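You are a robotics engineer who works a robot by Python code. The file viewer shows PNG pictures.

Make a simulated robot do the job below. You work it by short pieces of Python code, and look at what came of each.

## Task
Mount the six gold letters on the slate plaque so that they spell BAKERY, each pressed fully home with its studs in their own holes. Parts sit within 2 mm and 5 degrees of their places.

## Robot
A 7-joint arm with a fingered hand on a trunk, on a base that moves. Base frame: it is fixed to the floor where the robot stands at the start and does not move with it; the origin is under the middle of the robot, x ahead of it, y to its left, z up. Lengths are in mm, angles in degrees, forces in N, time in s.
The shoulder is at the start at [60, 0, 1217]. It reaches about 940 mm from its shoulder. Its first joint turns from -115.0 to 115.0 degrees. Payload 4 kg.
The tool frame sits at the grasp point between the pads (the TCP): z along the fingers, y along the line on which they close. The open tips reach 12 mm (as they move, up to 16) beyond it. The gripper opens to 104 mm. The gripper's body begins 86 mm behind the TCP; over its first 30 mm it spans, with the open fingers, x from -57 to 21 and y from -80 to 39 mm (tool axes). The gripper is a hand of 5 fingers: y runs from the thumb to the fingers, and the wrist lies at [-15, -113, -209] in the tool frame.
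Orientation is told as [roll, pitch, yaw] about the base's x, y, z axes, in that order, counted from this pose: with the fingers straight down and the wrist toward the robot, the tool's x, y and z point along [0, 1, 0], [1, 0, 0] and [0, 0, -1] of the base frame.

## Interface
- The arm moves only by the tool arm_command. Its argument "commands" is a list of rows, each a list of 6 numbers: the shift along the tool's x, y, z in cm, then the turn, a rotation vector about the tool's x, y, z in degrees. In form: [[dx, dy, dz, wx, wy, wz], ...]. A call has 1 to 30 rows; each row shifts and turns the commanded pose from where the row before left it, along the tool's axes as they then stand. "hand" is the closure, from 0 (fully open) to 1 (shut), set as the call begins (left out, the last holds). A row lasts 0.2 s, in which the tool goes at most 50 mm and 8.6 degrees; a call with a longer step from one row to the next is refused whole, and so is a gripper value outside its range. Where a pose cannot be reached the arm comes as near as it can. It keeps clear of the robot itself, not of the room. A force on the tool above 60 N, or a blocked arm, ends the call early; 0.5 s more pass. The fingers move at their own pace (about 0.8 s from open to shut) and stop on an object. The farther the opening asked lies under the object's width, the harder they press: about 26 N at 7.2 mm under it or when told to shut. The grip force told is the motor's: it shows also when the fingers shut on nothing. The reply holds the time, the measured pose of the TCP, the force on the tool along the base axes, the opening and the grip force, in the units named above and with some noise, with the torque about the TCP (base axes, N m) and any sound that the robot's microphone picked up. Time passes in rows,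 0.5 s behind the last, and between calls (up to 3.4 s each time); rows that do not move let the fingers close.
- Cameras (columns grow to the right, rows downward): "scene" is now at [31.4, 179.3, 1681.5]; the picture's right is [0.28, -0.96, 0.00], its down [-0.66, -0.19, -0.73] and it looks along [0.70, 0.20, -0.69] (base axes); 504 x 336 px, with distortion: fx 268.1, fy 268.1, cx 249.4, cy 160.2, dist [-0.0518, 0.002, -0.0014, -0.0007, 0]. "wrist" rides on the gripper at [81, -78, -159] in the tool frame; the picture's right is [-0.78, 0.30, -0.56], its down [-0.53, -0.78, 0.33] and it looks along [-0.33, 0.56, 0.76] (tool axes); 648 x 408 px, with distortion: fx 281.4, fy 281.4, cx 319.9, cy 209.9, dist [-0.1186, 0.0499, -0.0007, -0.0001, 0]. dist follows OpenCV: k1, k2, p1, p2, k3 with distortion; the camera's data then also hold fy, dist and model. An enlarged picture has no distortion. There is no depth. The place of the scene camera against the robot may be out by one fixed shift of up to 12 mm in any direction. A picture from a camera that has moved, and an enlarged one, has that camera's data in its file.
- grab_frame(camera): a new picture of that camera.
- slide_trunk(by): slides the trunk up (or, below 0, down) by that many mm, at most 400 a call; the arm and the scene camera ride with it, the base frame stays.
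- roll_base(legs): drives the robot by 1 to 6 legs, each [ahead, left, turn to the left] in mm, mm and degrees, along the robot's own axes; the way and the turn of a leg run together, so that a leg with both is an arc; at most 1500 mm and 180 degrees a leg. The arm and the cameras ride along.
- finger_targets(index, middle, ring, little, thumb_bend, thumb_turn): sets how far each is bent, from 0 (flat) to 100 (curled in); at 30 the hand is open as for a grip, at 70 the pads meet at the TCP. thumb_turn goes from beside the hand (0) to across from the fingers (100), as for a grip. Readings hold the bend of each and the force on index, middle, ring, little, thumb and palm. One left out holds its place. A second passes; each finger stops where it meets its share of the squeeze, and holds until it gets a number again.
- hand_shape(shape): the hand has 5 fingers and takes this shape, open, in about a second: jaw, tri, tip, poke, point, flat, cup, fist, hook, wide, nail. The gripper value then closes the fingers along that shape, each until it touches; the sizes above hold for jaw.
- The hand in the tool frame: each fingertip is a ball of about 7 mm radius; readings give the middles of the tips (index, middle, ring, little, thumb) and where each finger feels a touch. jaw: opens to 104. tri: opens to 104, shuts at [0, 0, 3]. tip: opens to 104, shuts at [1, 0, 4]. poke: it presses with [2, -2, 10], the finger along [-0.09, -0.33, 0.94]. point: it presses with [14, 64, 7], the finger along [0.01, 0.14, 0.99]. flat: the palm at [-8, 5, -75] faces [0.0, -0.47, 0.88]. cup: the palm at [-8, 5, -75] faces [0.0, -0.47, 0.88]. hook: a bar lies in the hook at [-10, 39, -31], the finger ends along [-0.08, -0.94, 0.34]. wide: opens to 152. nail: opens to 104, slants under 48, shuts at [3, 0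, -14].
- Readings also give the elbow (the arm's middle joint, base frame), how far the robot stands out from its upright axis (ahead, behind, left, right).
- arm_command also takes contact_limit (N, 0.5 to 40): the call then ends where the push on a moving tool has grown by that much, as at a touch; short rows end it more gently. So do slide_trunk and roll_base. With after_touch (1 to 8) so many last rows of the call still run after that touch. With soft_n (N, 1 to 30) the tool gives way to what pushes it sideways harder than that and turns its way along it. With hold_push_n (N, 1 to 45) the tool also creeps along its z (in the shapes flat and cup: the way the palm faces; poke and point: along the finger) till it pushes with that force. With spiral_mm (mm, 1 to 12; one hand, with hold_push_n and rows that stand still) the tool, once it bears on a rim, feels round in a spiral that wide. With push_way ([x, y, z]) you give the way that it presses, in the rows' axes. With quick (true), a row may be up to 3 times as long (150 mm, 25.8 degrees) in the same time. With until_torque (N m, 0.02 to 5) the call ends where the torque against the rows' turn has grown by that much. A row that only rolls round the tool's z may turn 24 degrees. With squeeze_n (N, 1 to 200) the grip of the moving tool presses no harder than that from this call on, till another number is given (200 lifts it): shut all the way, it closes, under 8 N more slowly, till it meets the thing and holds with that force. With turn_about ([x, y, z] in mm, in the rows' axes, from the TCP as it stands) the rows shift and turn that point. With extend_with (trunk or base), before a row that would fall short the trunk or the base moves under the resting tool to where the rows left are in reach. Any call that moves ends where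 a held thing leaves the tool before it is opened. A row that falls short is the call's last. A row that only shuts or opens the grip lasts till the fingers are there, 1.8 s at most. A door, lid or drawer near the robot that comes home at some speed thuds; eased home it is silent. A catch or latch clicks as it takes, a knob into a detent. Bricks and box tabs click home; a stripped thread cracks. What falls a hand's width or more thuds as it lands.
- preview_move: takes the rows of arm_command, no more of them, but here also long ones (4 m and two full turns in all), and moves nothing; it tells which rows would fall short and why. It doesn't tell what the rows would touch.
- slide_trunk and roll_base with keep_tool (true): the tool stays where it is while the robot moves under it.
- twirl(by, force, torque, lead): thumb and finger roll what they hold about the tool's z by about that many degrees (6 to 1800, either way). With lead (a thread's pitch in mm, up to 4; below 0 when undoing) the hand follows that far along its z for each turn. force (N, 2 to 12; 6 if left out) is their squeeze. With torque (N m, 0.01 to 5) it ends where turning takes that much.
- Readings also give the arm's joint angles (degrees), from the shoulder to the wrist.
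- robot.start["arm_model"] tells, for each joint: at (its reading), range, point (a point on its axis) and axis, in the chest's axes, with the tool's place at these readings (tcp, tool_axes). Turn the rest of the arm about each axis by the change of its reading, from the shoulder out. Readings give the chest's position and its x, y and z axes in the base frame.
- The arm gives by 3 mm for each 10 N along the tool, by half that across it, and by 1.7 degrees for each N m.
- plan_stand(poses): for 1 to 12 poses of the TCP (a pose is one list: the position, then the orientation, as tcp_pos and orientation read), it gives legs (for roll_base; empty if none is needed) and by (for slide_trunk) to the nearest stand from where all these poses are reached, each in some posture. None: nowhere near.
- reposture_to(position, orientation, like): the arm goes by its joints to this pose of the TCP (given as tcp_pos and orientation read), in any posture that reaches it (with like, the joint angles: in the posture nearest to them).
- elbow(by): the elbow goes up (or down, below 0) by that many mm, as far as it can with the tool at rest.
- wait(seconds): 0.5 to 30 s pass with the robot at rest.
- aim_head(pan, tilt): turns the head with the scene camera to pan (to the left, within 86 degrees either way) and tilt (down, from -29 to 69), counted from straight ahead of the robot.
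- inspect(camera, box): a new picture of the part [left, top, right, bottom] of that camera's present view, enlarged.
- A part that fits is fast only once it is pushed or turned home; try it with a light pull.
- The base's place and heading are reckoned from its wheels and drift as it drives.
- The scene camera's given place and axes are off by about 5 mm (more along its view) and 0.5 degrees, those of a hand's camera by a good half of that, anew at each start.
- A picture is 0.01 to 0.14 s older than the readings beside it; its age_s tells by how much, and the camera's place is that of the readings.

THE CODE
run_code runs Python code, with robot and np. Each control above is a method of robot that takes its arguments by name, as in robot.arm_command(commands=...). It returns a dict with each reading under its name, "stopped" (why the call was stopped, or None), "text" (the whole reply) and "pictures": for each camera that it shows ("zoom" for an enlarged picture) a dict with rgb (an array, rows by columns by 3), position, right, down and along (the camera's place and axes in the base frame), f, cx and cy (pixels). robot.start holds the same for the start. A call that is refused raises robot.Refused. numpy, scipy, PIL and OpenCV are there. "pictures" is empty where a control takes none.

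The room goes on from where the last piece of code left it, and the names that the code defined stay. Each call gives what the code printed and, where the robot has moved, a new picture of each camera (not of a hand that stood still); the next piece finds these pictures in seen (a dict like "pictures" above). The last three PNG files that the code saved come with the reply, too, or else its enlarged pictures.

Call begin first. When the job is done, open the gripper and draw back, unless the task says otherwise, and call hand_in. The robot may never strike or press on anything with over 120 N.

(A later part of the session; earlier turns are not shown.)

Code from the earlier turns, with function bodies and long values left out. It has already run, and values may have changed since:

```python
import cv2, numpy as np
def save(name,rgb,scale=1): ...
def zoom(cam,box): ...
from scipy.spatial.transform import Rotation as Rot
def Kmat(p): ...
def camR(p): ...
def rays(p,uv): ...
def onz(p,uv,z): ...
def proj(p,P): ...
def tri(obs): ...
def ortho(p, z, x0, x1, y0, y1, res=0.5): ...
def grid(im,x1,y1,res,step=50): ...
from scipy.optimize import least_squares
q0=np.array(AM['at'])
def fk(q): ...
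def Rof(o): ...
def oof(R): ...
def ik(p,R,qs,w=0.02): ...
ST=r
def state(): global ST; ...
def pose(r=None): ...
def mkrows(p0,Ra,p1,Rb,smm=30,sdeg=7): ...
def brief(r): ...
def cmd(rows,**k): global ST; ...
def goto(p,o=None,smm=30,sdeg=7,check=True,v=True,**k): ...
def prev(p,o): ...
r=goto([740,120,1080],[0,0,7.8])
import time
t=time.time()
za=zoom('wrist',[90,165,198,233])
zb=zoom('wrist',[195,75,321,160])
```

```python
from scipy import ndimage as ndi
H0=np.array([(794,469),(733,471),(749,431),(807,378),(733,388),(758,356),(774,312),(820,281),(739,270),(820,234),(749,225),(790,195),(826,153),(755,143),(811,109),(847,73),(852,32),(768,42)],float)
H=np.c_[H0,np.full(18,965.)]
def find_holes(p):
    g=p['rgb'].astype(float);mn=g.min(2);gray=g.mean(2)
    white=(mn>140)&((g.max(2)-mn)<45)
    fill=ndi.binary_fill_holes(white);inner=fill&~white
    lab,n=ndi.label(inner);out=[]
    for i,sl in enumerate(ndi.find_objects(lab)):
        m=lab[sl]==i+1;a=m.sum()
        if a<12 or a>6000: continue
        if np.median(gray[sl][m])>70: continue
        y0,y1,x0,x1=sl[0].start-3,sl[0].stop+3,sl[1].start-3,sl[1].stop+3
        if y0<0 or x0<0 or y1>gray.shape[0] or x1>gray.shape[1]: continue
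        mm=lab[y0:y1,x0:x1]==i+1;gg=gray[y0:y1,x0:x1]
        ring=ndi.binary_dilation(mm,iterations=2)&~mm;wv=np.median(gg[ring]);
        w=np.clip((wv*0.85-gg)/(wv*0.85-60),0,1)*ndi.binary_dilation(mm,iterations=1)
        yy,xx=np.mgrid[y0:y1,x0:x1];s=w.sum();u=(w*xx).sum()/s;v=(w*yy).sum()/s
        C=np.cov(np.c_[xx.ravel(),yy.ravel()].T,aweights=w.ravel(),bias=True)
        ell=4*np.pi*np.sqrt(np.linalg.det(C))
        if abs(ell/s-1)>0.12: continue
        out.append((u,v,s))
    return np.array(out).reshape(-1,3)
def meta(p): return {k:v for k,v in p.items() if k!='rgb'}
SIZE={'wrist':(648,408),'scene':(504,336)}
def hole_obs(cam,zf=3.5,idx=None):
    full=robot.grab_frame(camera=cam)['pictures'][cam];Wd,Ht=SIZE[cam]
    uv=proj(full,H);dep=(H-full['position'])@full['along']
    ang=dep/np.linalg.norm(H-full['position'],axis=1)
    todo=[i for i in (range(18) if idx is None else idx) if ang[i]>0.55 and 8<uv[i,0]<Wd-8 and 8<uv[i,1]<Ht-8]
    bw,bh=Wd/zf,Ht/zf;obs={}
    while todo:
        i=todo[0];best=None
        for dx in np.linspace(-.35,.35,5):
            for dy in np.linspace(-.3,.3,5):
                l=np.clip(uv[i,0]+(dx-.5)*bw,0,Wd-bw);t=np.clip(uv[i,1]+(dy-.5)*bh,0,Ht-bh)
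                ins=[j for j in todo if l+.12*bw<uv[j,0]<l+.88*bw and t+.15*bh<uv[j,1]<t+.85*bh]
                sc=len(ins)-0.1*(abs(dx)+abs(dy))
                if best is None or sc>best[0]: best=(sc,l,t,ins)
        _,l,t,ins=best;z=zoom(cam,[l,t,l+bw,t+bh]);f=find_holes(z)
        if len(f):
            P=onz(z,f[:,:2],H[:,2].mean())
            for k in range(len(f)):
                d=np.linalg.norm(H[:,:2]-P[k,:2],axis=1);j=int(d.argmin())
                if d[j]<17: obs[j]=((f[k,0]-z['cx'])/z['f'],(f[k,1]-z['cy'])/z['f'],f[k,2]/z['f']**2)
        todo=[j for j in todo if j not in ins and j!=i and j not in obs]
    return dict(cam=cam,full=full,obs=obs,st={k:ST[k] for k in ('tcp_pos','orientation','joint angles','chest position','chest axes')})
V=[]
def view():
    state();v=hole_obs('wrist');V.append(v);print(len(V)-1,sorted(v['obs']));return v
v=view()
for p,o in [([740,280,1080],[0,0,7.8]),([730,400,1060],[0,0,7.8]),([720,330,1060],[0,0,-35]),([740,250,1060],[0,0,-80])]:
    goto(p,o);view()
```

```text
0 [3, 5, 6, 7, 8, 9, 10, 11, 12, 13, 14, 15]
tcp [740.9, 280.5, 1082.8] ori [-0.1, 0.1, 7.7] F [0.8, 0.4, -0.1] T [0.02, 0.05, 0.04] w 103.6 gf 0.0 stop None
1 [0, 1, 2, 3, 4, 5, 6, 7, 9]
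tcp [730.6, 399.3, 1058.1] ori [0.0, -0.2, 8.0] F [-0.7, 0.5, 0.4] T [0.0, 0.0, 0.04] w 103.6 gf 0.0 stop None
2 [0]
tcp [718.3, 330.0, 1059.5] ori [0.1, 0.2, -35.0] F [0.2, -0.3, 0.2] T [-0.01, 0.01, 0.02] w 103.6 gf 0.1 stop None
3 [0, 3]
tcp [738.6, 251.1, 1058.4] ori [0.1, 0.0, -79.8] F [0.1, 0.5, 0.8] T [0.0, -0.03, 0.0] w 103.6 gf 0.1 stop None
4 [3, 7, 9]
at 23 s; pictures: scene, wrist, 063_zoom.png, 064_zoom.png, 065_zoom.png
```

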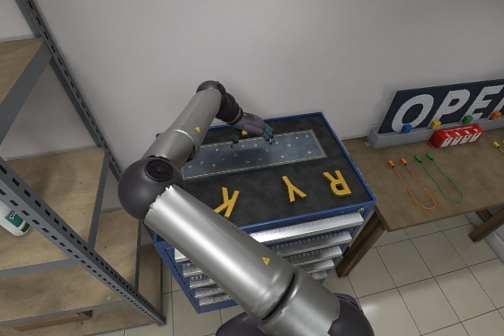

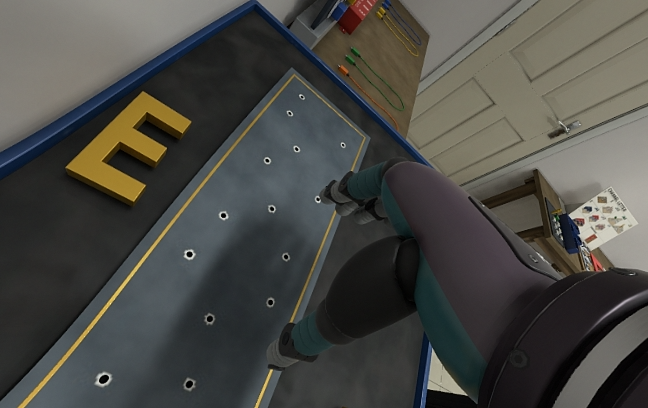

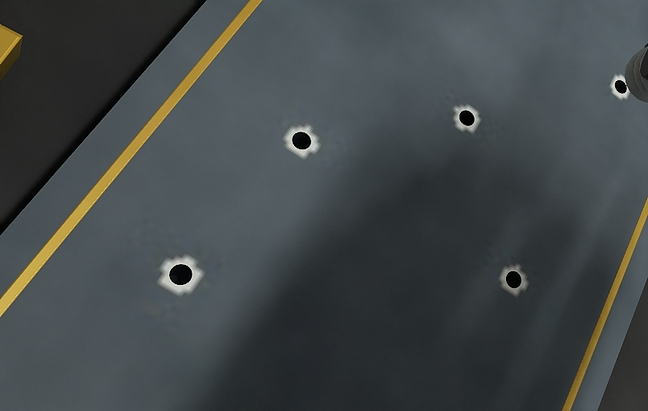

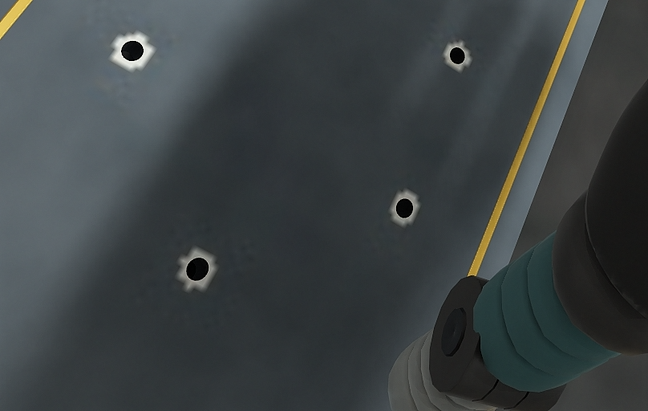

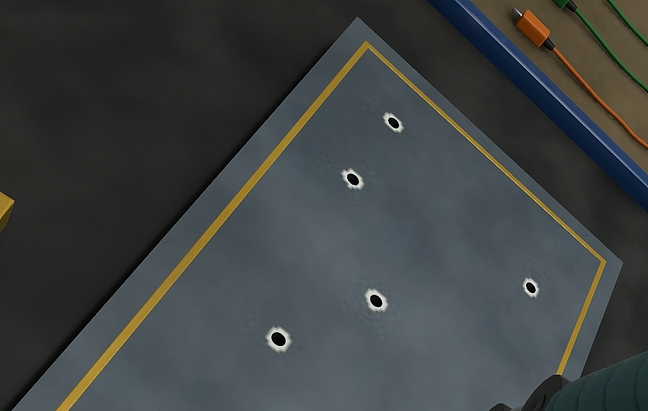

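```python
def find_holes(p):
    g=p['rgb'].astype(float);gray=g.mean(2)
    lab,n=ndi.label(ndi.gaussian_filter(gray,0.6)<42);out=[]
    for i,sl in enumerate(ndi.find_objects(lab)):
        m=lab[sl]==i+1;a=m.sum()
        if a<10 or a>6000: continue
        y0,y1,x0,x1=sl[0].start-5,sl[0].stop+5,sl[1].start-5,sl[1].stop+5
        if y0<0 or x0<0 or y1>gray.shape[0] or x1>gray.shape[1]: continue
        mm=ndi.binary_fill_holes(lab[y0:y1,x0:x1]==i+1);gg=gray[y0:y1,x0:x1]
        ring=ndi.binary_dilation(mm,iterations=3)&~ndi.binary_dilation(mm,iterations=1);wv=np.median(gg[ring])
        if wv<75 or np.percentile(gg[ring],8)<0.55*wv: continue
        c=g[y0:y1,x0:x1][ring].mean(0)
        if c.max()-c.min()>0.25*c.max(): continue
        lo=25+0.15*(wv-25);hi=25+0.75*(wv-25)
        w=np.clip((hi-gg)/(hi-lo),0,1)*ndi.binary_dilation(mm,iterations=2);w[ndi.binary_erosion(mm)]=1
        yy,xx=np.mgrid[y0:y1,x0:x1];s=w.sum();u=(w*xx).sum()/s;v=(w*yy).sum()/s
        C=np.cov(np.c_[xx.ravel(),yy.ravel()].T,aweights=w.ravel(),bias=True)
        ell=4*np.pi*np.sqrt(np.linalg.det(C))
        if abs(ell/s-1)>0.12: continue
        out.append((u,v,s))
    return np.array(out).reshape(-1,3)
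def vpts(v,z=None):
    p=v['full'];R=camR(p);o=p['position'];out={}
    for j,(x,y,a) in v['obs'].items():
        d=R@np.array([x,y,1]);out[j]=o+d*((H[j,2] if z is None else z)-o[2])/d[2]
    return out
V.pop();v=view()
for v in V:
    print({j:(P-H[j])[:2].round(1).tolist() for j,P in sorted(vpts(v).items())})
print(ST['elbow'],ST['joint angles'])
```

```text
4 [3, 7, 9]
{3: [-12.1, 0.3], 5: [-13.2, 0.1], 6: [-12.6, -1.6], 7: [-12.2, -1.9], 8: [-14.7, -1.5], 9: [-11.3, -2.6], 10: [-13.4, -3.0], 11: [-13.0, -4.9], 12: [-11.6, -6.0], 13: [-13.6, -5.5], 14: [-11.9, -6.6], 15: [-11.3, -8.4]}
{0: [-10.6, -5.0], 1: [-13.6, -4.5], 2: [-13.8, -5.1], 3: [-11.5, -8.2], 4: [-13.2, -6.6], 5: [-12.6, -8.6], 6: [-12.0, -10.4], 7: [-11.5, -10.5], 9: [-10.6, -11.3]}
{0: [-10.1, -11.7]}
{0: [-11.7, -8.0], 3: [-12.4, -11.6]}
{3: [-14.3, -4.9], 7: [-14.1, -8.8], 9: [-13.2, -10.0]}
[366.6, 437.2, 1332.9] [-43.6, 70.6, -70.9, 70.1, 28.5, 67.8, 77.1]
at 23 s; pictures: scene, wrist, 070_zoom.png, 071_zoom.png, 072_zoom.png
```

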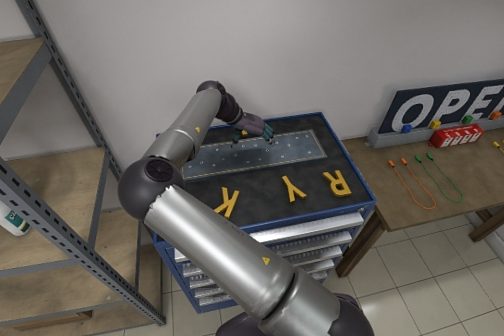

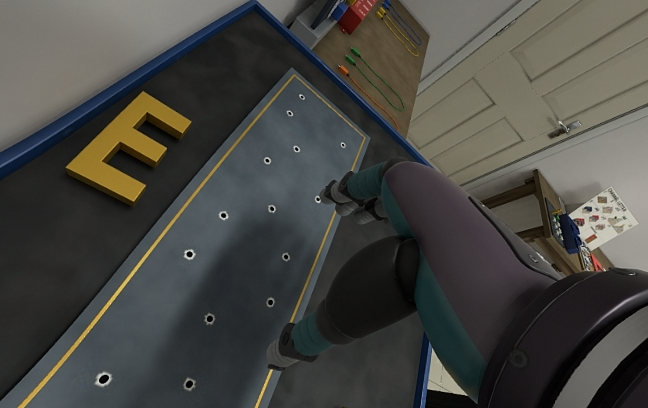

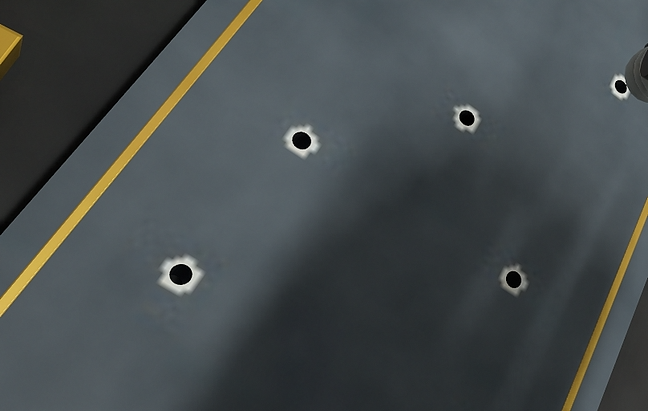

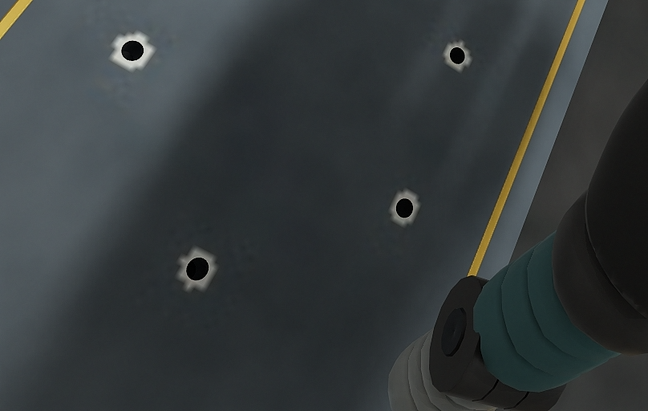

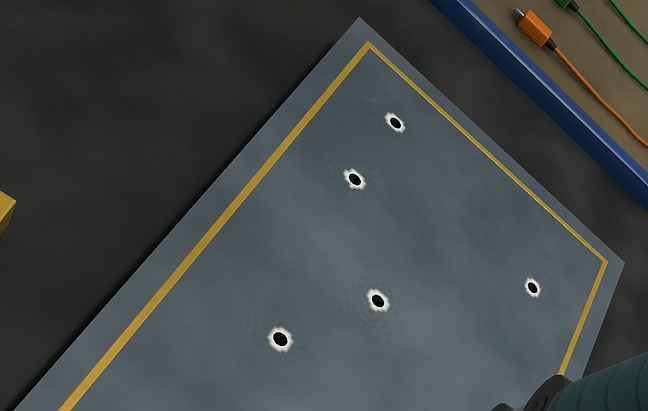

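```python
H[:,0]-=12.5;H[:,1]-=8
V.pop();v=view()
for p,o in [([760,380,1080],[0,0,-80]),([740,330,1130],[0,0,-35]),([720,380,1100],[0,0,7.8]),([700,220,1040],[0,0,7.8]),([700,250,1100],[0,0,50]),([720,300,1070],[0,0,95]),([740,120,1060],[0,0,95]),([740,60,1060],[0,0,40])]:
    goto(p,o);view();print(ST['elbow'],ST['joint angles'])
save('a.png',V[-1]['full']['rgb'])
```

```text
4 [3, 5, 6, 7, 8, 9, 10, 11, 12, 14, 15, 16, 17]
tcp [762.8, 377.6, 1081.0] ori [-0.1, -0.1, -80.4] F [0.4, -0.2, 0.7] T [-0.02, -0.03, -0.03] w 103.6 gf 0.1 stop None
5 [0, 1, 2, 3, 4, 5, 6, 7, 8, 9, 11, 12, 13, 14, 15, 16, 17]
[380.9, 433.7, 1307.5] [-41.8, 75.1, -70.6, 44.4, 28.9, 87.2, 90.2]
tcp [740.5, 331.5, 1131.7] ori [0.0, -0.4, -35.0] F [0.2, -0.1, 0.2] T [-0.03, 0.02, 0.0] w 103.6 gf 0.0 stop None
6 [0, 1, 2, 3, 4, 5, 6, 7, 8, 9, 10, 11, 12, 14]
[296.6, 424.5, 1424.0] [-53.1, 53.4, -65.4, 81.2, 24.8, 44.7, 40.6]
tcp [717.4, 379.7, 1099.8] ori [0.1, 0.4, 7.9] F [0.0, 0.2, 0.3] T [-0.02, -0.02, 0.0] w 103.6 gf 0.1 stop None
7 [0, 1, 2, 3, 4, 5, 6, 10, 11, 12, 13]
[310.2, 320.7, 1497.8] [-36.2, 36.7, -32.5, 92.4, 28.6, 20.9, -8.4]
tcp [700.4, 218.1, 1040.5] ori [0.1, -0.1, 7.9] F [0.1, 0.1, -0.4] T [0.02, 0.02, 0.0] w 103.6 gf 0.1 stop None
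8 [0, 1, 2, 3, 4, 5, 6, 7, 8, 9, 10, 11, 12, 17]
[355.0, 177.8, 1508.0] [7.5, 33.4, 1.4, 104.6, 34.0, 6.0, -39.5]
tcp [701.0, 253.8, 1101.2] ori [-0.3, 0.2, 49.8] F [-0.8, -0.3, -0.3] T [0.0, 0.0, 0.04] w 103.6 gf 0.0 stop None
9 [0, 1, 2, 3, 4, 5, 6, 7, 8, 10, 12, 13, 14]
[348.7, 115.8, 1504.8] [26.3, 34.5, 22.3, 91.9, 28.2, 35.0, -72.8]
tcp [719.0, 300.8, 1070.1] ori [0.2, 0.2, 95.1] F [0.2, 0.2, -0.1] T [0.01, -0.01, -0.02] w 103.6 gf 0.0 stop None
10 [1, 3, 4, 5, 6, 8, 9, 10]
[434.6, 105.6, 1424.0] [22.4, 53.7, 29.4, 66.7, 15.0, 64.9, -97.7]
tcp [741.6, 119.2, 1059.0] ori [0.1, 0.0, 94.9] F [-0.7, 0.0, 0.0] T [-0.03, 0.0, 0.04] w 103.6 gf 0.1 stop None
11 [0, 1, 2, 3, 4, 5, 6, 8, 9, 10, 11, 13, 15, 17]
[435.6, 38.0, 1384.1] [34.9, 61.8, 27.2, 51.7, 11.8, 80.8, -109.2]
tcp [737.6, 59.5, 1061.4] ori [-0.2, -0.2, 40.1] F [0.0, -0.7, 0.1] T [0.0, -0.05, -0.03] w 103.6 gf 0.1 stop None
12 [3, 5, 6, 7, 8, 9, 10, 11, 12, 13, 14, 15, 17]
[367.5, 33.1, 1456.0] [42.8, 46.6, 20.3, 78.9, 27.9, 41.8, -81.9]
at 45 s; pictures: scene, wrist, a.png
```

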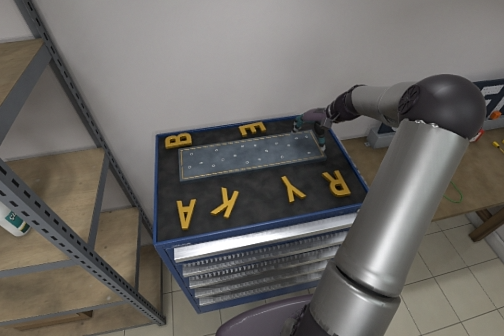

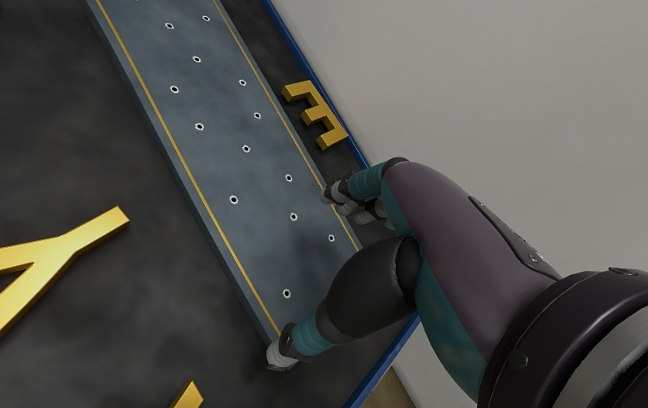

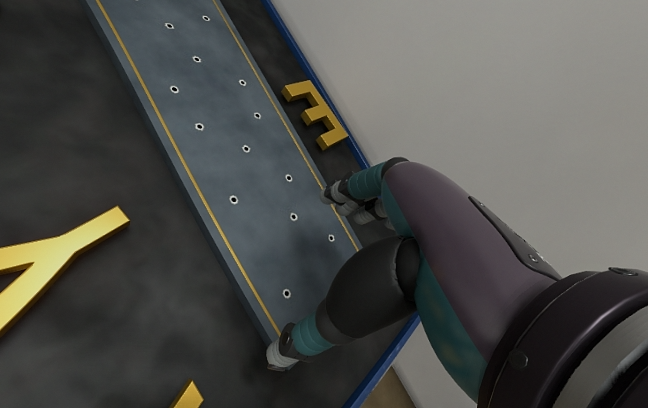

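```python
def ccorr(p,c):
    R=camR(p);return np.array(p['position'])+R@c[:3],R@Rot.from_rotvec(np.radians(c[3:6])).as_matrix()
def ba_res(x,Vs,per=False):
    c=x[:6];Hh=np.c_[x[6:42].reshape(18,2),np.full(18,x[42])];res=[]
    for k,v in enumerate(Vs):
        o,R=ccorr(v['full'],c);rr=[]
        for j,(a,b,_) in v['obs'].items():
            q=R.T@(Hh[j]-o);rr+= [(q[0]/q[2]-a)*q[2],(q[1]/q[2]-b)*q[2]]
        res.append(np.array(rr))
    return res if per else np.concatenate(res)
x0=np.r_[np.zeros(6),H[:,:2].ravel(),965]
s=least_squares(ba_res,x0,args=(V,),loss='soft_l1',f_scale=0.5)
print(s.x[:6],s.x[42]);print(s.x[6:42].reshape(18,2))
for r_ in ba_res(s.x,V,True): print(len(r_)//2,r_.reshape(-1,2).mean(0),r_.reshape(-1,2).std(0),abs(r_).max().round(2))
```

```text
[-59.42  37.51  87.89   0.36   0.13   0.16] 868.3246332168873
[[780.2  455.52]
 [719.51 457.78]
 [734.65 419.43]
 [791.66 366.34]
 [719.87 377.26]
 [744.09 345.06]
 [759.76 301.74]
 [804.03 272.16]
 [724.61 261.91]
 [804.84 227.16]
 [735.18 217.88]
 [774.58 187.7 ]
 [810.04 146.67]
 [740.69 137.59]
 [795.39 104.28]
 [830.42  68.68]
 [835.94  28.07]
 [754.01  38.76]]
12 [ 0.34 -0.34] [0.18 0.17] 0.66
9 [-0.05  0.28] [0.13 0.09] 0.41
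1 [ 0.37 -0.07] [0. 0.] 0.37
2 [-0.2  -1.47] [0.1  0.11] 1.58
13 [-0.52 -0.15] [0.21 0.28] 1.08
17 [0.29 0.65] [0.16 0.16] 0.86
14 [ 0.68 -0.22] [0.18 0.11] 1.14
11 [-0.11 -0.47] [0.1  0.09] 0.6
14 [0.05 0.53] [0.2  0.17] 0.89
13 [-0.16 -0.4 ] [0.1 0.1] 0.52
8 [0.37 0.67] [0.1  0.16] 0.97
14 [-0.5   0.39] [0.13 0.18] 0.73
13 [-0.27 -0.77] [0.27 0.34] 1.22
at 45 s; pictures: none, as the robot has not moved
```

```python
def ba(Vs):
    f=lambda x:np.r_[ba_res(x,Vs),x[:3]/3*1.0,x[3:6]/0.3*1.0]
    s=least_squares(f,x0,loss='soft_l1',f_scale=0.7)
    print(s.x[:6],s.x[42])
    return s.x
X=ba(V);H=np.c_[X[6:42].reshape(18,2),np.full(18,X[42])]
def RT(yaw,rx=0,ry=0):
    # yaw, then tilt about the tool's own x and y
    return Rof([0,0,yaw])@Rot.from_rotvec(np.radians([rx,ry,0])).as_matrix()
for p,R in [([720,200,1090],RT(8,25,0)),([720,250,1090],RT(8,25,25)),([700,250,1100],RT(8,-20,0)),([700,300,1100],RT(8,0,-22))]:
    print(prev(p,R)[:200])
    goto(p,R);view();print(ST['elbow'],ST['joint angles'])
X=ba(V)
for r_ in ba_res(X,V,True): print(len(r_)//2,r_.reshape(-1,2).mean(0),r_.reshape(-1,2).std(0),abs(r_).max().round(2))
save('a.png',V[-3]['full']['rgb']);save('b.png',V[-2]['full']['rgb'])
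```

```text
[1.75 0.93 3.87 0.35 0.13 0.18] 978.2497648392493
every row is in reach
fingertips at the last pose, as now bent (base frame): [[769.0, 215.0, 1065.0], [772.0, 198.0, 1063.0], [776.0, 181.0, 1067.0], [784.0, 167.0, 1085.0], [665.0, 194.0, 1115.0]]
tcp [721.2, 203.7, 1090.6] ori [0.3, 25.0, 8.3] F [0.3, 0.3, 0.0] T [0.0, 0.01, 0.0] w 103.6 gf 0.1 stop None
13 [0, 1, 2, 3, 4, 5, 6, 7, 8, 9, 10, 11, 13]
[392.2, 201.8, 1481.4] [1.5, 41.3, -8.8, 74.6, 9.8, 52.9, -13.2]
every row is in reach
fingertips at the last pose, as now bent (base frame): [[768.0, 267.0, 1068.0], [769.0, 252.0, 1059.0], [771.0, 235.0, 1056.0], [779.0, 214.0, 1066.0], [665.0, 236.0, 1114.0]]
tcp [717.7, 248.3, 1091.7] ori [26.5, 24.4, 13.9] F [-0.6, 0.6, 0.1] T [-0.05, -0.04, -0.04] w 103.6 gf 0.0 stop None
14 [0, 1, 2, 3, 4, 5, 6, 8]
[403.4, 154.7, 1469.0] [13.4, 44.2, 2.4, 73.7, 27.8, 57.0, -18.4]
every row is in reach
fingertips at the last pose, as now bent (base frame): [[754.0, 263.0, 1117.0], [758.0, 246.0, 1116.0], [759.0, 229.0, 1120.0], [753.0, 213.0, 1137.0], [646.0, 242.0, 1077.0]]
tcp [700.2, 249.5, 1099.8] ori [-0.1, -20.2, 7.7] F [-0.8, 0.0, 0.8] T [0.01, 0.01, 0.02] w 103.6 gf 0.1 stop None
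15 [0, 1, 2, 3, 4, 5, 6, 7, 8, 9, 10, 11, 17]
[320.4, 85.7, 1515.0] [37.8, 31.9, 42.0, 116.8, 28.1, -22.9, -44.0]
every row is in reach
fingertips at the last pose, as now bent (base frame): [[757.0, 313.0, 1095.0], [760.0, 297.0, 1100.0], [762.0, 283.0, 1111.0], [761.0, 276.0, 1134.0], [642.0, 291.0, 1098.0]]
tcp [699.5, 299.4, 1097.9] ori [-22.0, -0.1, 8.3] F [-0.1, -1.0, 0.5] T [0.02, 0.0, 0.02] w 103.6 gf 0.1 stop None
16 [0, 1, 2, 3, 4, 5, 6, 7, 8, 9, 10, 11, 12]
[338.1, 210.4, 1516.8] [-2.6, 31.0, 15.3, 98.8, 110.8, -35.4, -120.7]
[2.14 0.67 3.33 0.35 0.13 0.17] 978.9518944890483
12 [ 0.38 -0.14] [0.15 0.11] 0.73
9 [-0.17  0.38] [0.18 0.1 ] 0.54
1 [ 0.4  -0.46] [0. 0.] 0.46
2 [-0.44 -1.24] [0.1  0.04] 1.27
13 [-0.28 -0.03] [0.19 0.33] 0.69
17 [0.33 0.76] [0.11 0.19] 1.01
14 [ 0.97 -1.08] [0.13 0.15] 1.35
11 [-0.57 -0.35] [0.15 0.1 ] 0.82
14 [0.14 0.47] [0.16 0.11] 0.68
13 [0.02 0.07] [0.09 0.04] 0.22
8 [0.28 0.61] [0.07 0.11] 0.83
14 [-0.45  0.32] [0.08 0.16] 0.63
13 [-0.18 -0.96] [0.23 0.26] 1.34
13 [-0.31 -0.26] [0.31 0.16] 0.85
8 [-0.14  0.91] [0.1  0.11] 1.14
13 [0.18 0.09] [0.27 0.23] 0.73
13 [-0.09 -0.56] [0.06 0.1 ] 0.68
at 54 s; pictures: scene, wrist, a.png, b.png
```

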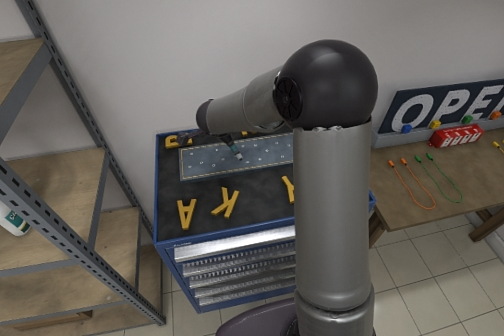

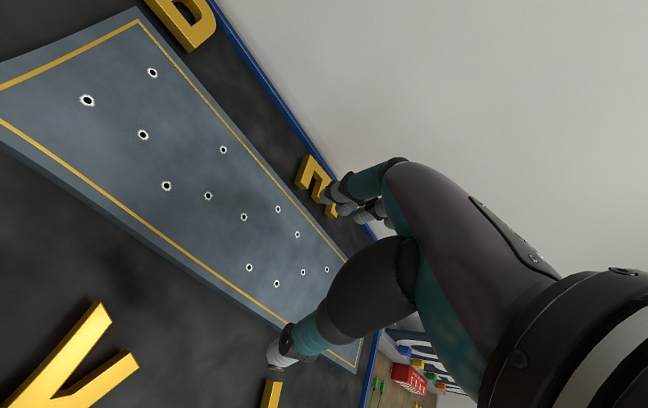

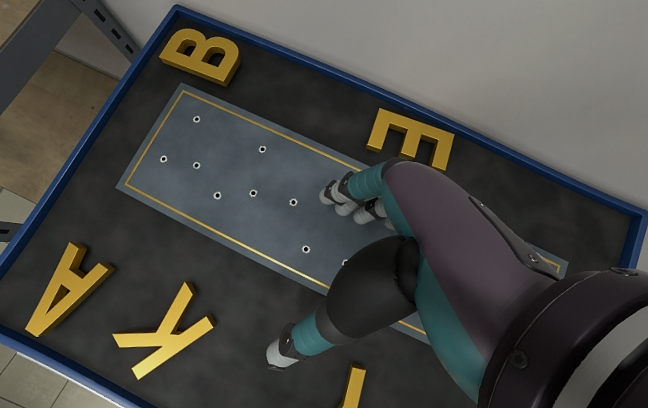

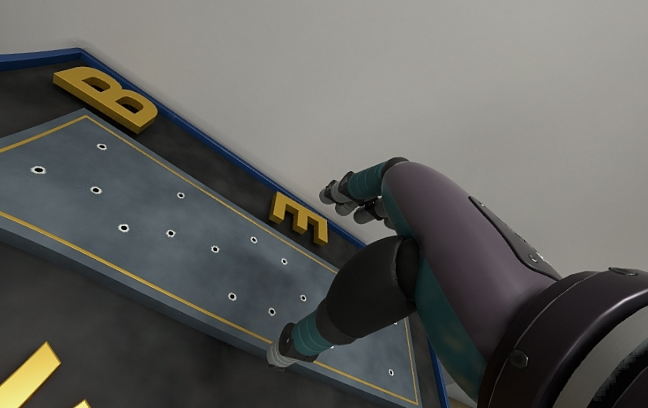

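```python
CC=X[:6].copy()
def vpose(p,c,d):
    o,R=ccorr(p,c)
    return o+d[:3],Rot.from_rotvec(np.radians(d[3:])).as_matrix()@R
Vg=[v for v in V if len(v['obs'])>=6]
def res2(x,per=False):
    c=x[:6];Hh=np.c_[x[6:42].reshape(18,2),np.full(18,x[42])];res=[]
    for k,v in enumerate(Vg):
        d=x[43+6*k:49+6*k];o,R=vpose(v['full'],c,d);rr=[]
        for j,(a,b,_) in v['obs'].items():
            q=R.T@(Hh[j]-o);rr+= [(q[0]/q[2]-a)*q[2],(q[1]/q[2]-b)*q[2]]
        res.append(np.array(rr))
    if per: return res
    D=x[43:].reshape(-1,6)
    return np.r_[np.concatenate(res)/0.05,D[:,:3].ravel()/0.6,D[:,3:].ravel()/0.12,c[:3]/3,c[3:]/0.3]
s=least_squares(res2,np.r_[X,np.zeros(6*len(Vg))],loss='soft_l1',f_scale=2)
X2=s.x;CC=X2[:6].copy();H=np.c_[X2[6:42].reshape(18,2),np.full(18,X2[42])];ZP=X2[42]
print(CC,ZP);print(H)
for r_,d in zip(res2(X2,True),X2[43:].reshape(-1,6)): print(len(r_)//2,r_.std().round(3),abs(r_).max().round(2),d)
# hole diameter
dd=[]
for k,v in enumerate(Vg):
    o,R=vpose(v['full'],CC,X2[43+6*k:49+6*k])
    for j,(a,b,A) in v['obs'].items():
        q=R.T@(H[j]-o);L=np.linalg.norm(q);cs=(o[2]-ZP)/L
        dd.append(2*np.sqrt(A*(q[2]/L)**3*L*L/cs/np.pi))
print('hole dia',np.median(dd),np.std(dd))
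```

```text
[1.94 0.72 3.32 0.35 0.15 0.12] 978.8765748835104
[[780.09 455.95 978.88]
 [719.22 458.11 978.88]
 [734.33 419.7  978.88]
 [791.73 366.65 978.88]
 [719.66 377.43 978.88]
 [744.04 345.3  978.88]
 [759.78 301.94 978.88]
 [804.02 272.37 978.88]
 [724.6  262.01 978.88]
 [804.88 227.07 978.88]
 [735.39 218.02 978.88]
 [774.68 187.81 978.88]
 [810.29 147.02 978.88]
 [740.77 137.97 978.88]
 [795.61 104.72 978.88]
 [830.55  68.85 978.88]
 [835.78  29.13 978.88]
 [753.72  38.63 978.88]]
12 0.024 0.06 [ 0.23 -0.28  0.48  0.03 -0.02  0.  ]
9 0.016 0.04 [-0.52 -0.    0.54 -0.02  0.02 -0.  ]
13 0.026 0.06 [ 0.19 -0.41 -1.08  0.02 -0.01 -0.04]
17 0.026 0.07 [-0.51  0.36 -0.35 -0.01  0.05 -0.03]
14 0.021 0.04 [ 0.79 -0.58  0.26 -0.05 -0.03 -0.01]
11 0.02 0.04 [-0.26  0.53  0.27  0.05  0.01  0.05]
14 0.021 0.04 [-0.46 -0.69  0.16  0.05 -0.02  0.03]
13 0.024 0.05 [ 0.05 -0.34 -0.14  0.03 -0.01  0.07]
8 0.025 0.06 [ 0.32 -0.08 -0.27 -0.03 -0.05 -0.02]
14 0.033 0.08 [ 0.03  0.18 -0.34 -0.05  0.04 -0.03]
13 0.018 0.05 [-0.33  0.6   0.69  0.02 -0.07  0.01]
13 0.017 0.04 [0.15 0.18 0.73 0.01 0.02 0.06]
8 0.016 0.03 [-0.36 -0.18 -0.37 -0.02  0.09 -0.02]
13 0.023 0.05 [ 0.61  0.28 -0.48 -0.05  0.02 -0.02]
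13 0.02 0.05 [ 0.13  0.4  -0.18  0.04 -0.07 -0.  ]
hole dia 4.867758844470409 0.04554286643516554
at 54 s; pictures: none, as the robot has not moved
```

```python
TH=np.radians(7.43);EU=np.array([np.sin(TH),-np.cos(TH),0]);EW=np.array([np.cos(TH),np.sin(TH),0])
SC=np.zeros(6)
def pnp(v,c=None,sp=0.7,sr=0.12):
    if c is None: c=CC if v['cam']=='wrist' else SC
    if v['cam']=='scene': sp,sr=5,0.5
    def f(d):
        o,R=vpose(v['full'],c,d);rr=[]
        for j,(a,b,_) in v['obs'].items():
            q=R.T@(H[j]-o);rr+= [(q[0]/q[2]-a)*q[2],(q[1]/q[2]-b)*q[2]]
        return np.r_[np.array(rr)/(0.03 if v['cam']=='wrist' else 0.1),d[:3]/sp,d[3:]/sr]
    s=least_squares(f,np.zeros(6),loss='soft_l1',f_scale=2)
    v['d']=s.x;v['o'],v['R']=vpose(v['full'],c,s.x)
    v['rms']=float(np.sqrt(np.mean(s.fun[:-6]**2)))*(0.03 if v['cam']=='wrist' else 0.1) if len(v['obs']) else 0
    return v
def fixp(p,v):
    q=dict(p);q['position']=v['o'];q['right'],q['down'],q['along']=v['R'].T;return q
def zoom_on(v,P,mar=8):
    cam=v['cam'];Wd,Ht=SIZE[cam];uv=proj(fixp(v['full'],v),P)
    l,t=uv.min(0)-mar;r,b=uv.max(0)+mar
    w=max(r-l,(b-t)*Wd/Ht,Wd/6);h=w*Ht/Wd;w=min(w,Wd);h=min(h,Ht)
    l=np.clip((l+r-w)/2,0,Wd-w);t=np.clip((t+b-h)/2,0,Ht-h)
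    return fixp(zoom(cam,[l,t,l+w,t+h]),v)
def look(cam='wrist',idx=None):
    v=pnp(hole_obs(cam,3.5 if cam=='wrist' else 6,idx));print(cam,'holes',sorted(v['obs']),'rms %.3f'%v['rms'],'d',v['d']);return v
LC={'A':(535,458),'K':(568,338),'Y':(597,125),'R':(610,-22),'E':(895,228),'B':(856,510)}
def box(c,r=58,z=982): return [(c[0]+a*r,c[1]+b*r,z) for a,b in [(1,0),(-1,0),(0,1),(0,-1),(.75,.75),(-.75,.75),(.75,-.75),(-.75,-.75)]]
LI={k:[] for k in LC}
def shoot(keys):
    state();v=look()
    for k in keys:
        z=zoom_on(v,box(LC[k]));LI[k].append(z)
    return v
R=RT(8,25,25)
CAMT=np.array([81,-78,-159.])
def camto(c,R): return np.array(c,float)-R@CAMT
print(R@np.array([-0.33,0.56,0.76]),R@CAMT)
goto(camto([640,390,1290],R),R);v=shoot('AK')
save('a.png',LI['A'][-1]['rgb']);save('b.png',LI['K'][-1]['rgb'])
```

```text
[ 0.16  0.09 -0.98] [  1.52   1.51 194.73]
tcp [639.7, 387.3, 1099.3] ori [26.7, 24.3, 13.8] F [0.7, 0.1, 0.1] T [0.04, 0.01, -0.03] w 103.6 gf 0.1 stop None
wrist holes [0, 1, 2, 9, 11, 12] rms 4.538 d [-0.64  0.6  -0.4  -0.07 -0.26 -0.02]
at 57 s; pictures: scene, wrist, a.png, b.png
```

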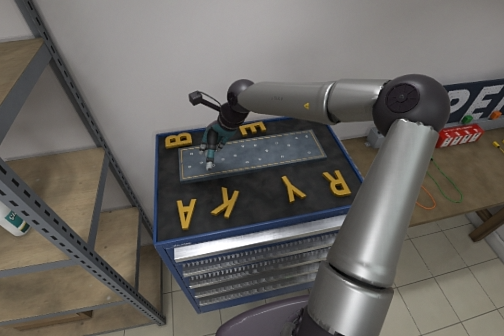

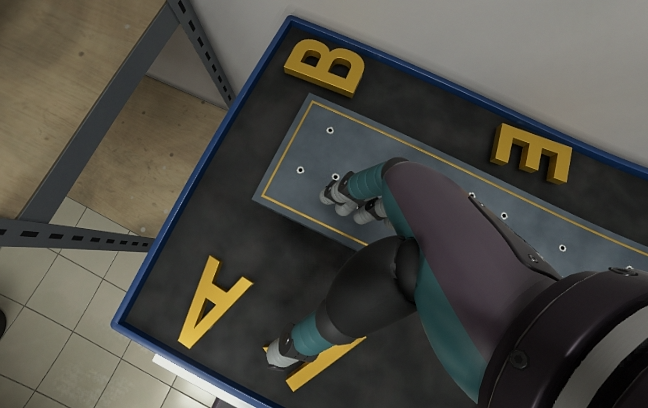

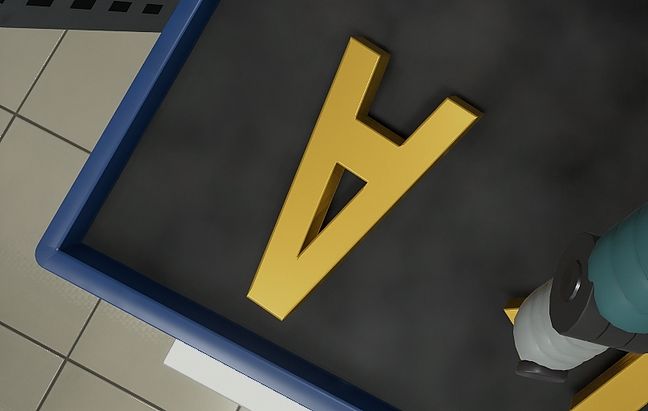

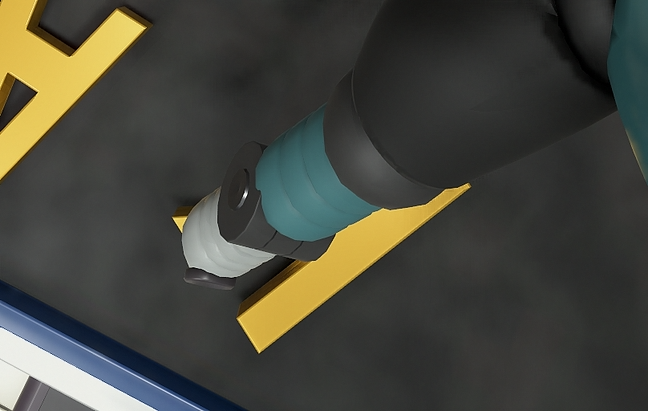

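```python
_pnp=pnp
def pnp2(v):
    while True:
        _pnp(v)
        if not v['obs']: return v
        e={}
        for j,(a,b,A) in v['obs'].items():
            q=v['R'].T@(H[j]-v['o']);e[j]=np.hypot(q[0]/q[2]-a,q[1]/q[2]-b)*q[2]
        j=max(e,key=e.get)
        if e[j]<(0.2 if v['cam']=='wrist' else 0.5): return v
        del v['obs'][j]
def look(cam='wrist',idx=None):
    v=pnp2(hole_obs(cam,3.5 if cam=='wrist' else 6,idx));print(cam,'holes',sorted(v['obs']),'rms %.3f'%v['rms'],'d',v['d']);return v
LI={k:[] for k in LC}
shoot('ABE')
for c,keys in [([640,250,1290],'AKE'),([670,40,1290],'YKE'),([690,-100,1290],'RY')]:
    goto(camto(c,R),R);v=shoot(keys)
save('a.png',LI['K'][0]['rgb']);save('b.png',LI['Y'][0]['rgb']);save('c.png',LI['R'][0]['rgb'])
```

```text
wrist holes [0, 1, 2, 9, 12] rms 0.022 d [ 0.61  0.12  0.48 -0.01 -0.01  0.02]
tcp [637.9, 251.2, 1093.4] ori [26.6, 23.9, 13.6] F [0.2, -0.6, 0.1] T [0.01, 0.01, 0.0] w 103.6 gf 0.2 stop None
wrist holes [0, 1, 2, 3, 4, 5, 6, 7, 9, 12, 15, 16] rms 0.020 d [-0.51  0.18  1.66  0.02  0.06 -0.04]
tcp [667.6, 37.7, 1094.4] ori [26.7, 23.8, 14.1] F [0.6, -0.5, -0.1] T [0.02, 0.02, -0.01] w 103.6 gf 0.1 stop None
wrist holes [0, 1, 2, 3, 4, 5, 6, 7, 8, 9, 10, 11, 12, 13, 14, 15, 16] rms 0.024 d [ 0.2  -0.1   0.95  0.04  0.03 -0.1 ]
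tcp [674.6, -3.8, 1095.4] ori [26.7, 24.1, 13.9] F [0.2, 0.6, -1.0] T [-0.02, 0.01, -0.01] w 103.6 gf 0.1 stop None
wrist holes [1, 2, 3, 4, 5, 6, 7, 8, 9, 10, 11, 12, 13, 14, 15, 16, 17] rms 0.023 d [0.87 0.16 0.73 0.09 0.05 0.07]
at 65 s; pictures: scene, wrist, a.png, b.png, c.png
```

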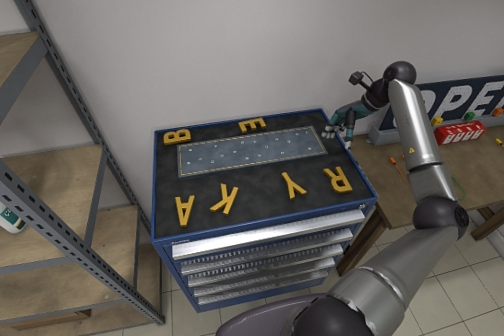

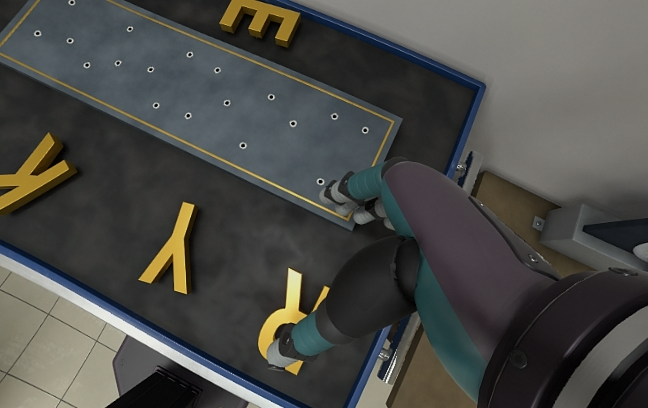

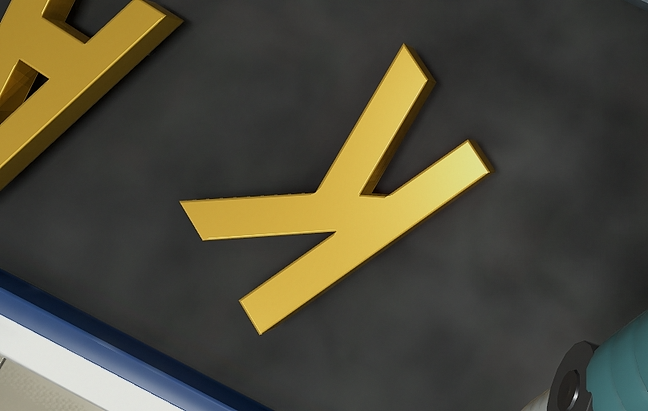

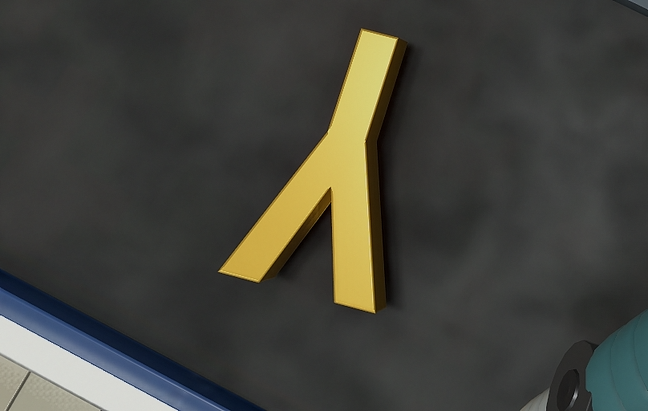

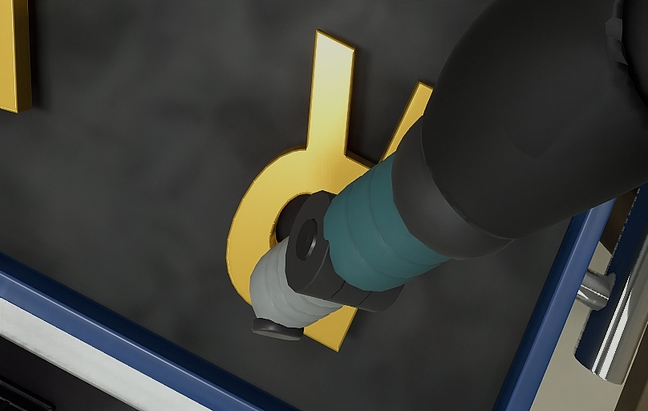

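```python
print(ST['text']);print(prev([680,-100,1095],R))
```

```text
t: 64.6
tcp_pos: [674.3, -3.6, 1095.6]
orientation: [26.6, 24.3, 14.0]
ft_force: [-0.5, 0.6, 0.2]
mean force: [-0.18, -0.17, 0.55]
wrist_torque: [0.02, 0.03, -0.04]
width: 103.6
gripper_force: 0.1
shape: jaw
bend: [30.0, 30.0, 30.0, 30.0, 30.0, 97.0]
finger forces: [0.1, 0.0, 0.0, 0.1, 0.1, 0.1]
fingertips: [[6.3, 57.5, 3.2], [-11.1, 59.5, 4.1], [-27.2, 59.3, 0.5], [-43.2, 57.1, -18.9], [-0.7, -59.3, 1.7]]
joint angles: [64.7, 95.4, 120.4, 63.0, 94.5, -102.5, -172.1]
elbow: [352.5, -113.7, 1163.9]
trunk travel left (down, up): [-777.0, 213.0]
robot x, y, heading: [99.1, 169.4, 7.9]
stands out: [631.0, 276.0, 276.0, 410.0]
chest position: [103.3, 169.3, 1197.0]
chest axes: [[0.991, 0.1342, -0.0015], [-0.1342, 0.991, 0.001], [0.0016, -0.0008, 1.0]]
head pan, tilt: [-12.0, 48.1]
would fall short: row 1 (row 1: joint 7 at its end (1 is at the shoulder); short by 93.0 mm and 0.0 degrees; another posture of the arm reaches the last pose; with extend_with the robot looks for a place from which the rows are in reach)
fingertips at the last pose, as now bent (base frame): [[728.0, -81.0, 1070.0], [729.0, -96.0, 1062.0], [732.0, -113.0, 1058.0], [739.0, -134.0, 1069.0], [625.0, -112.0, 1116.0]]
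at 65 s; pictures: scene, wrist
```

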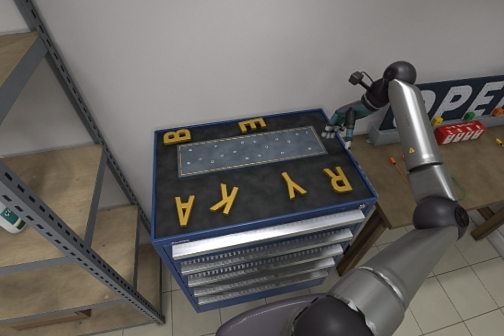

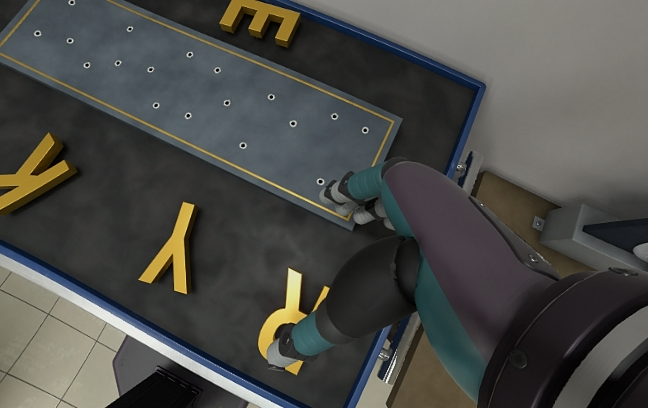

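```python
goto([640,20,1180],RT(8,15,15))
def chest(p,R,r=None):
    r=r or ST;C=np.array(r['chest axes']).T;return C.T@(np.array(p)-r['chest position']),C.T@R
q,e=ik(*chest([600,0,1180],RT(8)),q0);print(q,e)
ST=robot.reposture_to(position=[600,0,1180],orientation=[0,0,8],like=[float(a) for a in q]);print(ST['text'])
```

```text
tcp [639.0, 20.4, 1178.2] ori [15.3, 14.9, 9.7] F [0.5, 0.2, 0.2] T [0.02, -0.02, -0.01] w 103.6 gf 0.0 stop None
[ 39.98  12.47  -0.05 104.56  37.77  39.43 -65.03] 0.0006813227829210949
t: 71.0
tcp_pos: [600.0, 0.3, 1180.2]
orientation: [0.0, 0.0, 8.1]
ft_force: [0.7, -0.1, -0.1]
wrist_torque: [0.01, 0.01, 0.0]
width: 103.6
gripper_force: 0.0
shape: jaw
bend: [30.0, 30.0, 30.0, 30.0, 30.0, 97.0]
finger forces: [0.0, 0.0, 0.1, 0.0, 0.0, 0.0]
fingertips: [[6.3, 57.5, 3.2], [-11.1, 59.5, 4.1], [-27.2, 59.3, 0.5], [-43.2, 57.1, -18.9], [-0.7, -59.3, 1.7]]
joint angles: [41.7, 12.6, 1.7, 104.1, 37.1, 39.6, -64.6]
elbow: [223.1, 135.6, 1545.9]
trunk travel left (down, up): [-785.0, 205.0]
robot x, y, heading: [99.1, 169.4, 7.9]
stands out: [548.0, 276.0, 276.0, 309.0]
chest position: [102.2, 169.1, 1204.8]
chest axes: [[0.9909, 0.1342, -0.0009], [-0.1342, 0.9909, 0.0001], [0.0009, 0.0, 1.0]]
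head pan, tilt: [-12.0, 48.1]
at 71 s; pictures: scene, wrist
```

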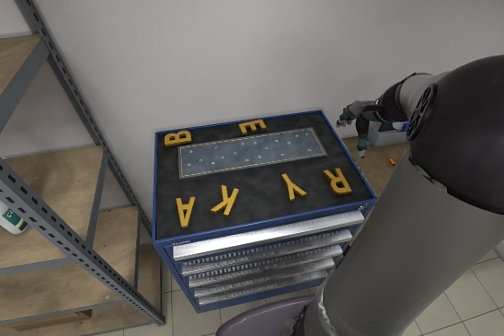

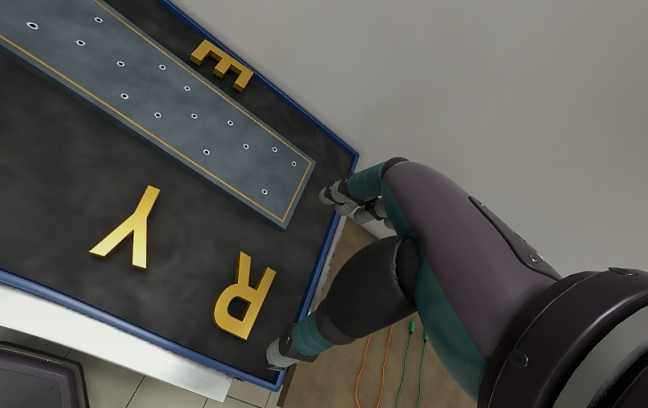

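```python
LI['R']=[]
shoot('RY')
for p,keys in [([640,-70,1090],'RY'),([620,60,1080],'Y'),([780,150,1130],'E'),([780,400,1130],'B'),([600,340,1100],'A'),([600,230,1100],'KA')]:
    goto(p,[0,0,8]);shoot(keys);print(ST['joint angles'])
save('a.png',LI['R'][1]['rgb']);save('b.png',LI['E'][-1]['rgb']);save('c.png',LI['B'][-1]['rgb'])
```

```text
wrist holes [3, 4, 5, 6, 7, 8, 9, 10, 11, 12, 13, 14, 15, 16, 17] rms 0.025 d [ 0.39  0.34  0.42 -0.03 -0.04 -0.09]
tcp [640.5, -70.0, 1088.6] ori [0.0, 0.0, 8.1] F [-0.1, 0.3, 0.0] T [0.01, -0.04, 0.02] w 103.6 gf 0.0 stop None
wrist holes [9, 10, 11, 12, 13, 14, 15, 16, 17] rms 0.015 d [-1.13 -0.23  0.21  0.07  0.05 -0.01]
[48.1, 31.9, 4.3, 95.6, 45.4, 33.4, -79.8]
tcp [617.6, 58.5, 1080.2] ori [-0.1, 0.0, 8.1] F [-0.9, -0.1, -0.5] T [0.03, 0.03, 0.02] w 103.6 gf 0.1 stop None
wrist holes [5, 6, 7, 8, 9, 10, 11, 12, 13, 14, 15, 16] rms 0.023 d [-0.84  0.83  0.75 -0.09 -0.    0.03]
[40.3, 22.4, 10.9, 113.3, 50.4, 18.8, -76.4]
tcp [781.1, 151.7, 1129.5] ori [0.0, 0.1, 8.1] F [0.6, -1.2, 0.5] T [0.01, 0.02, -0.02] w 103.6 gf 0.1 stop None
wrist holes [3, 5, 6, 7, 8, 9, 10, 11, 12, 13, 14, 15] rms 0.024 d [ 0.18 -0.96  0.72 -0.03 -0.04  0.  ]
[7.8, 35.3, -9.4, 82.3, 28.6, 29.2, -34.5]
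tcp [782.0, 401.2, 1131.6] ori [-0.2, -0.2, 8.0] F [0.5, -0.5, -0.8] T [0.01, -0.01, 0.02] w 103.6 gf 0.1 stop None
wrist holes [0, 1, 2, 3, 4, 5, 8, 9, 10, 11, 12, 14, 15] rms 0.031 d [-0.53  0.81  0.14  0.02  0.05  0.07]
[-29.2, 42.0, -27.1, 74.4, 18.2, 30.7, 1.3]
tcp [596.4, 337.9, 1101.8] ori [0.0, 0.0, 8.1] F [-0.4, -0.6, 0.4] T [-0.01, -0.02, -0.02] w 103.6 gf 0.0 stop None
wrist holes [0, 1, 2, 3, 4, 5, 8] rms 0.017 d [ 0.32 -0.04  0.28 -0.04 -0.    0.01]
[-44.0, 18.3, -34.7, 117.4, 10.4, 11.3, 4.3]
tcp [601.4, 227.8, 1101.5] ori [0.0, 0.1, 8.1] F [0.2, 0.5, -0.4] T [0.03, -0.01, -0.01] w 103.6 gf 0.1 stop None
wrist holes [0, 1, 2, 3, 4, 5, 6, 7, 8, 9, 10, 13, 14] rms 0.032 d [ 0.32  0.55  0.25  0.07 -0.08 -0.02]
[-1.8, 12.9, -6.8, 121.1, 25.0, 10.1, -27.8]
at 86 s; pictures: scene, wrist, a.png, b.png, c.png
```

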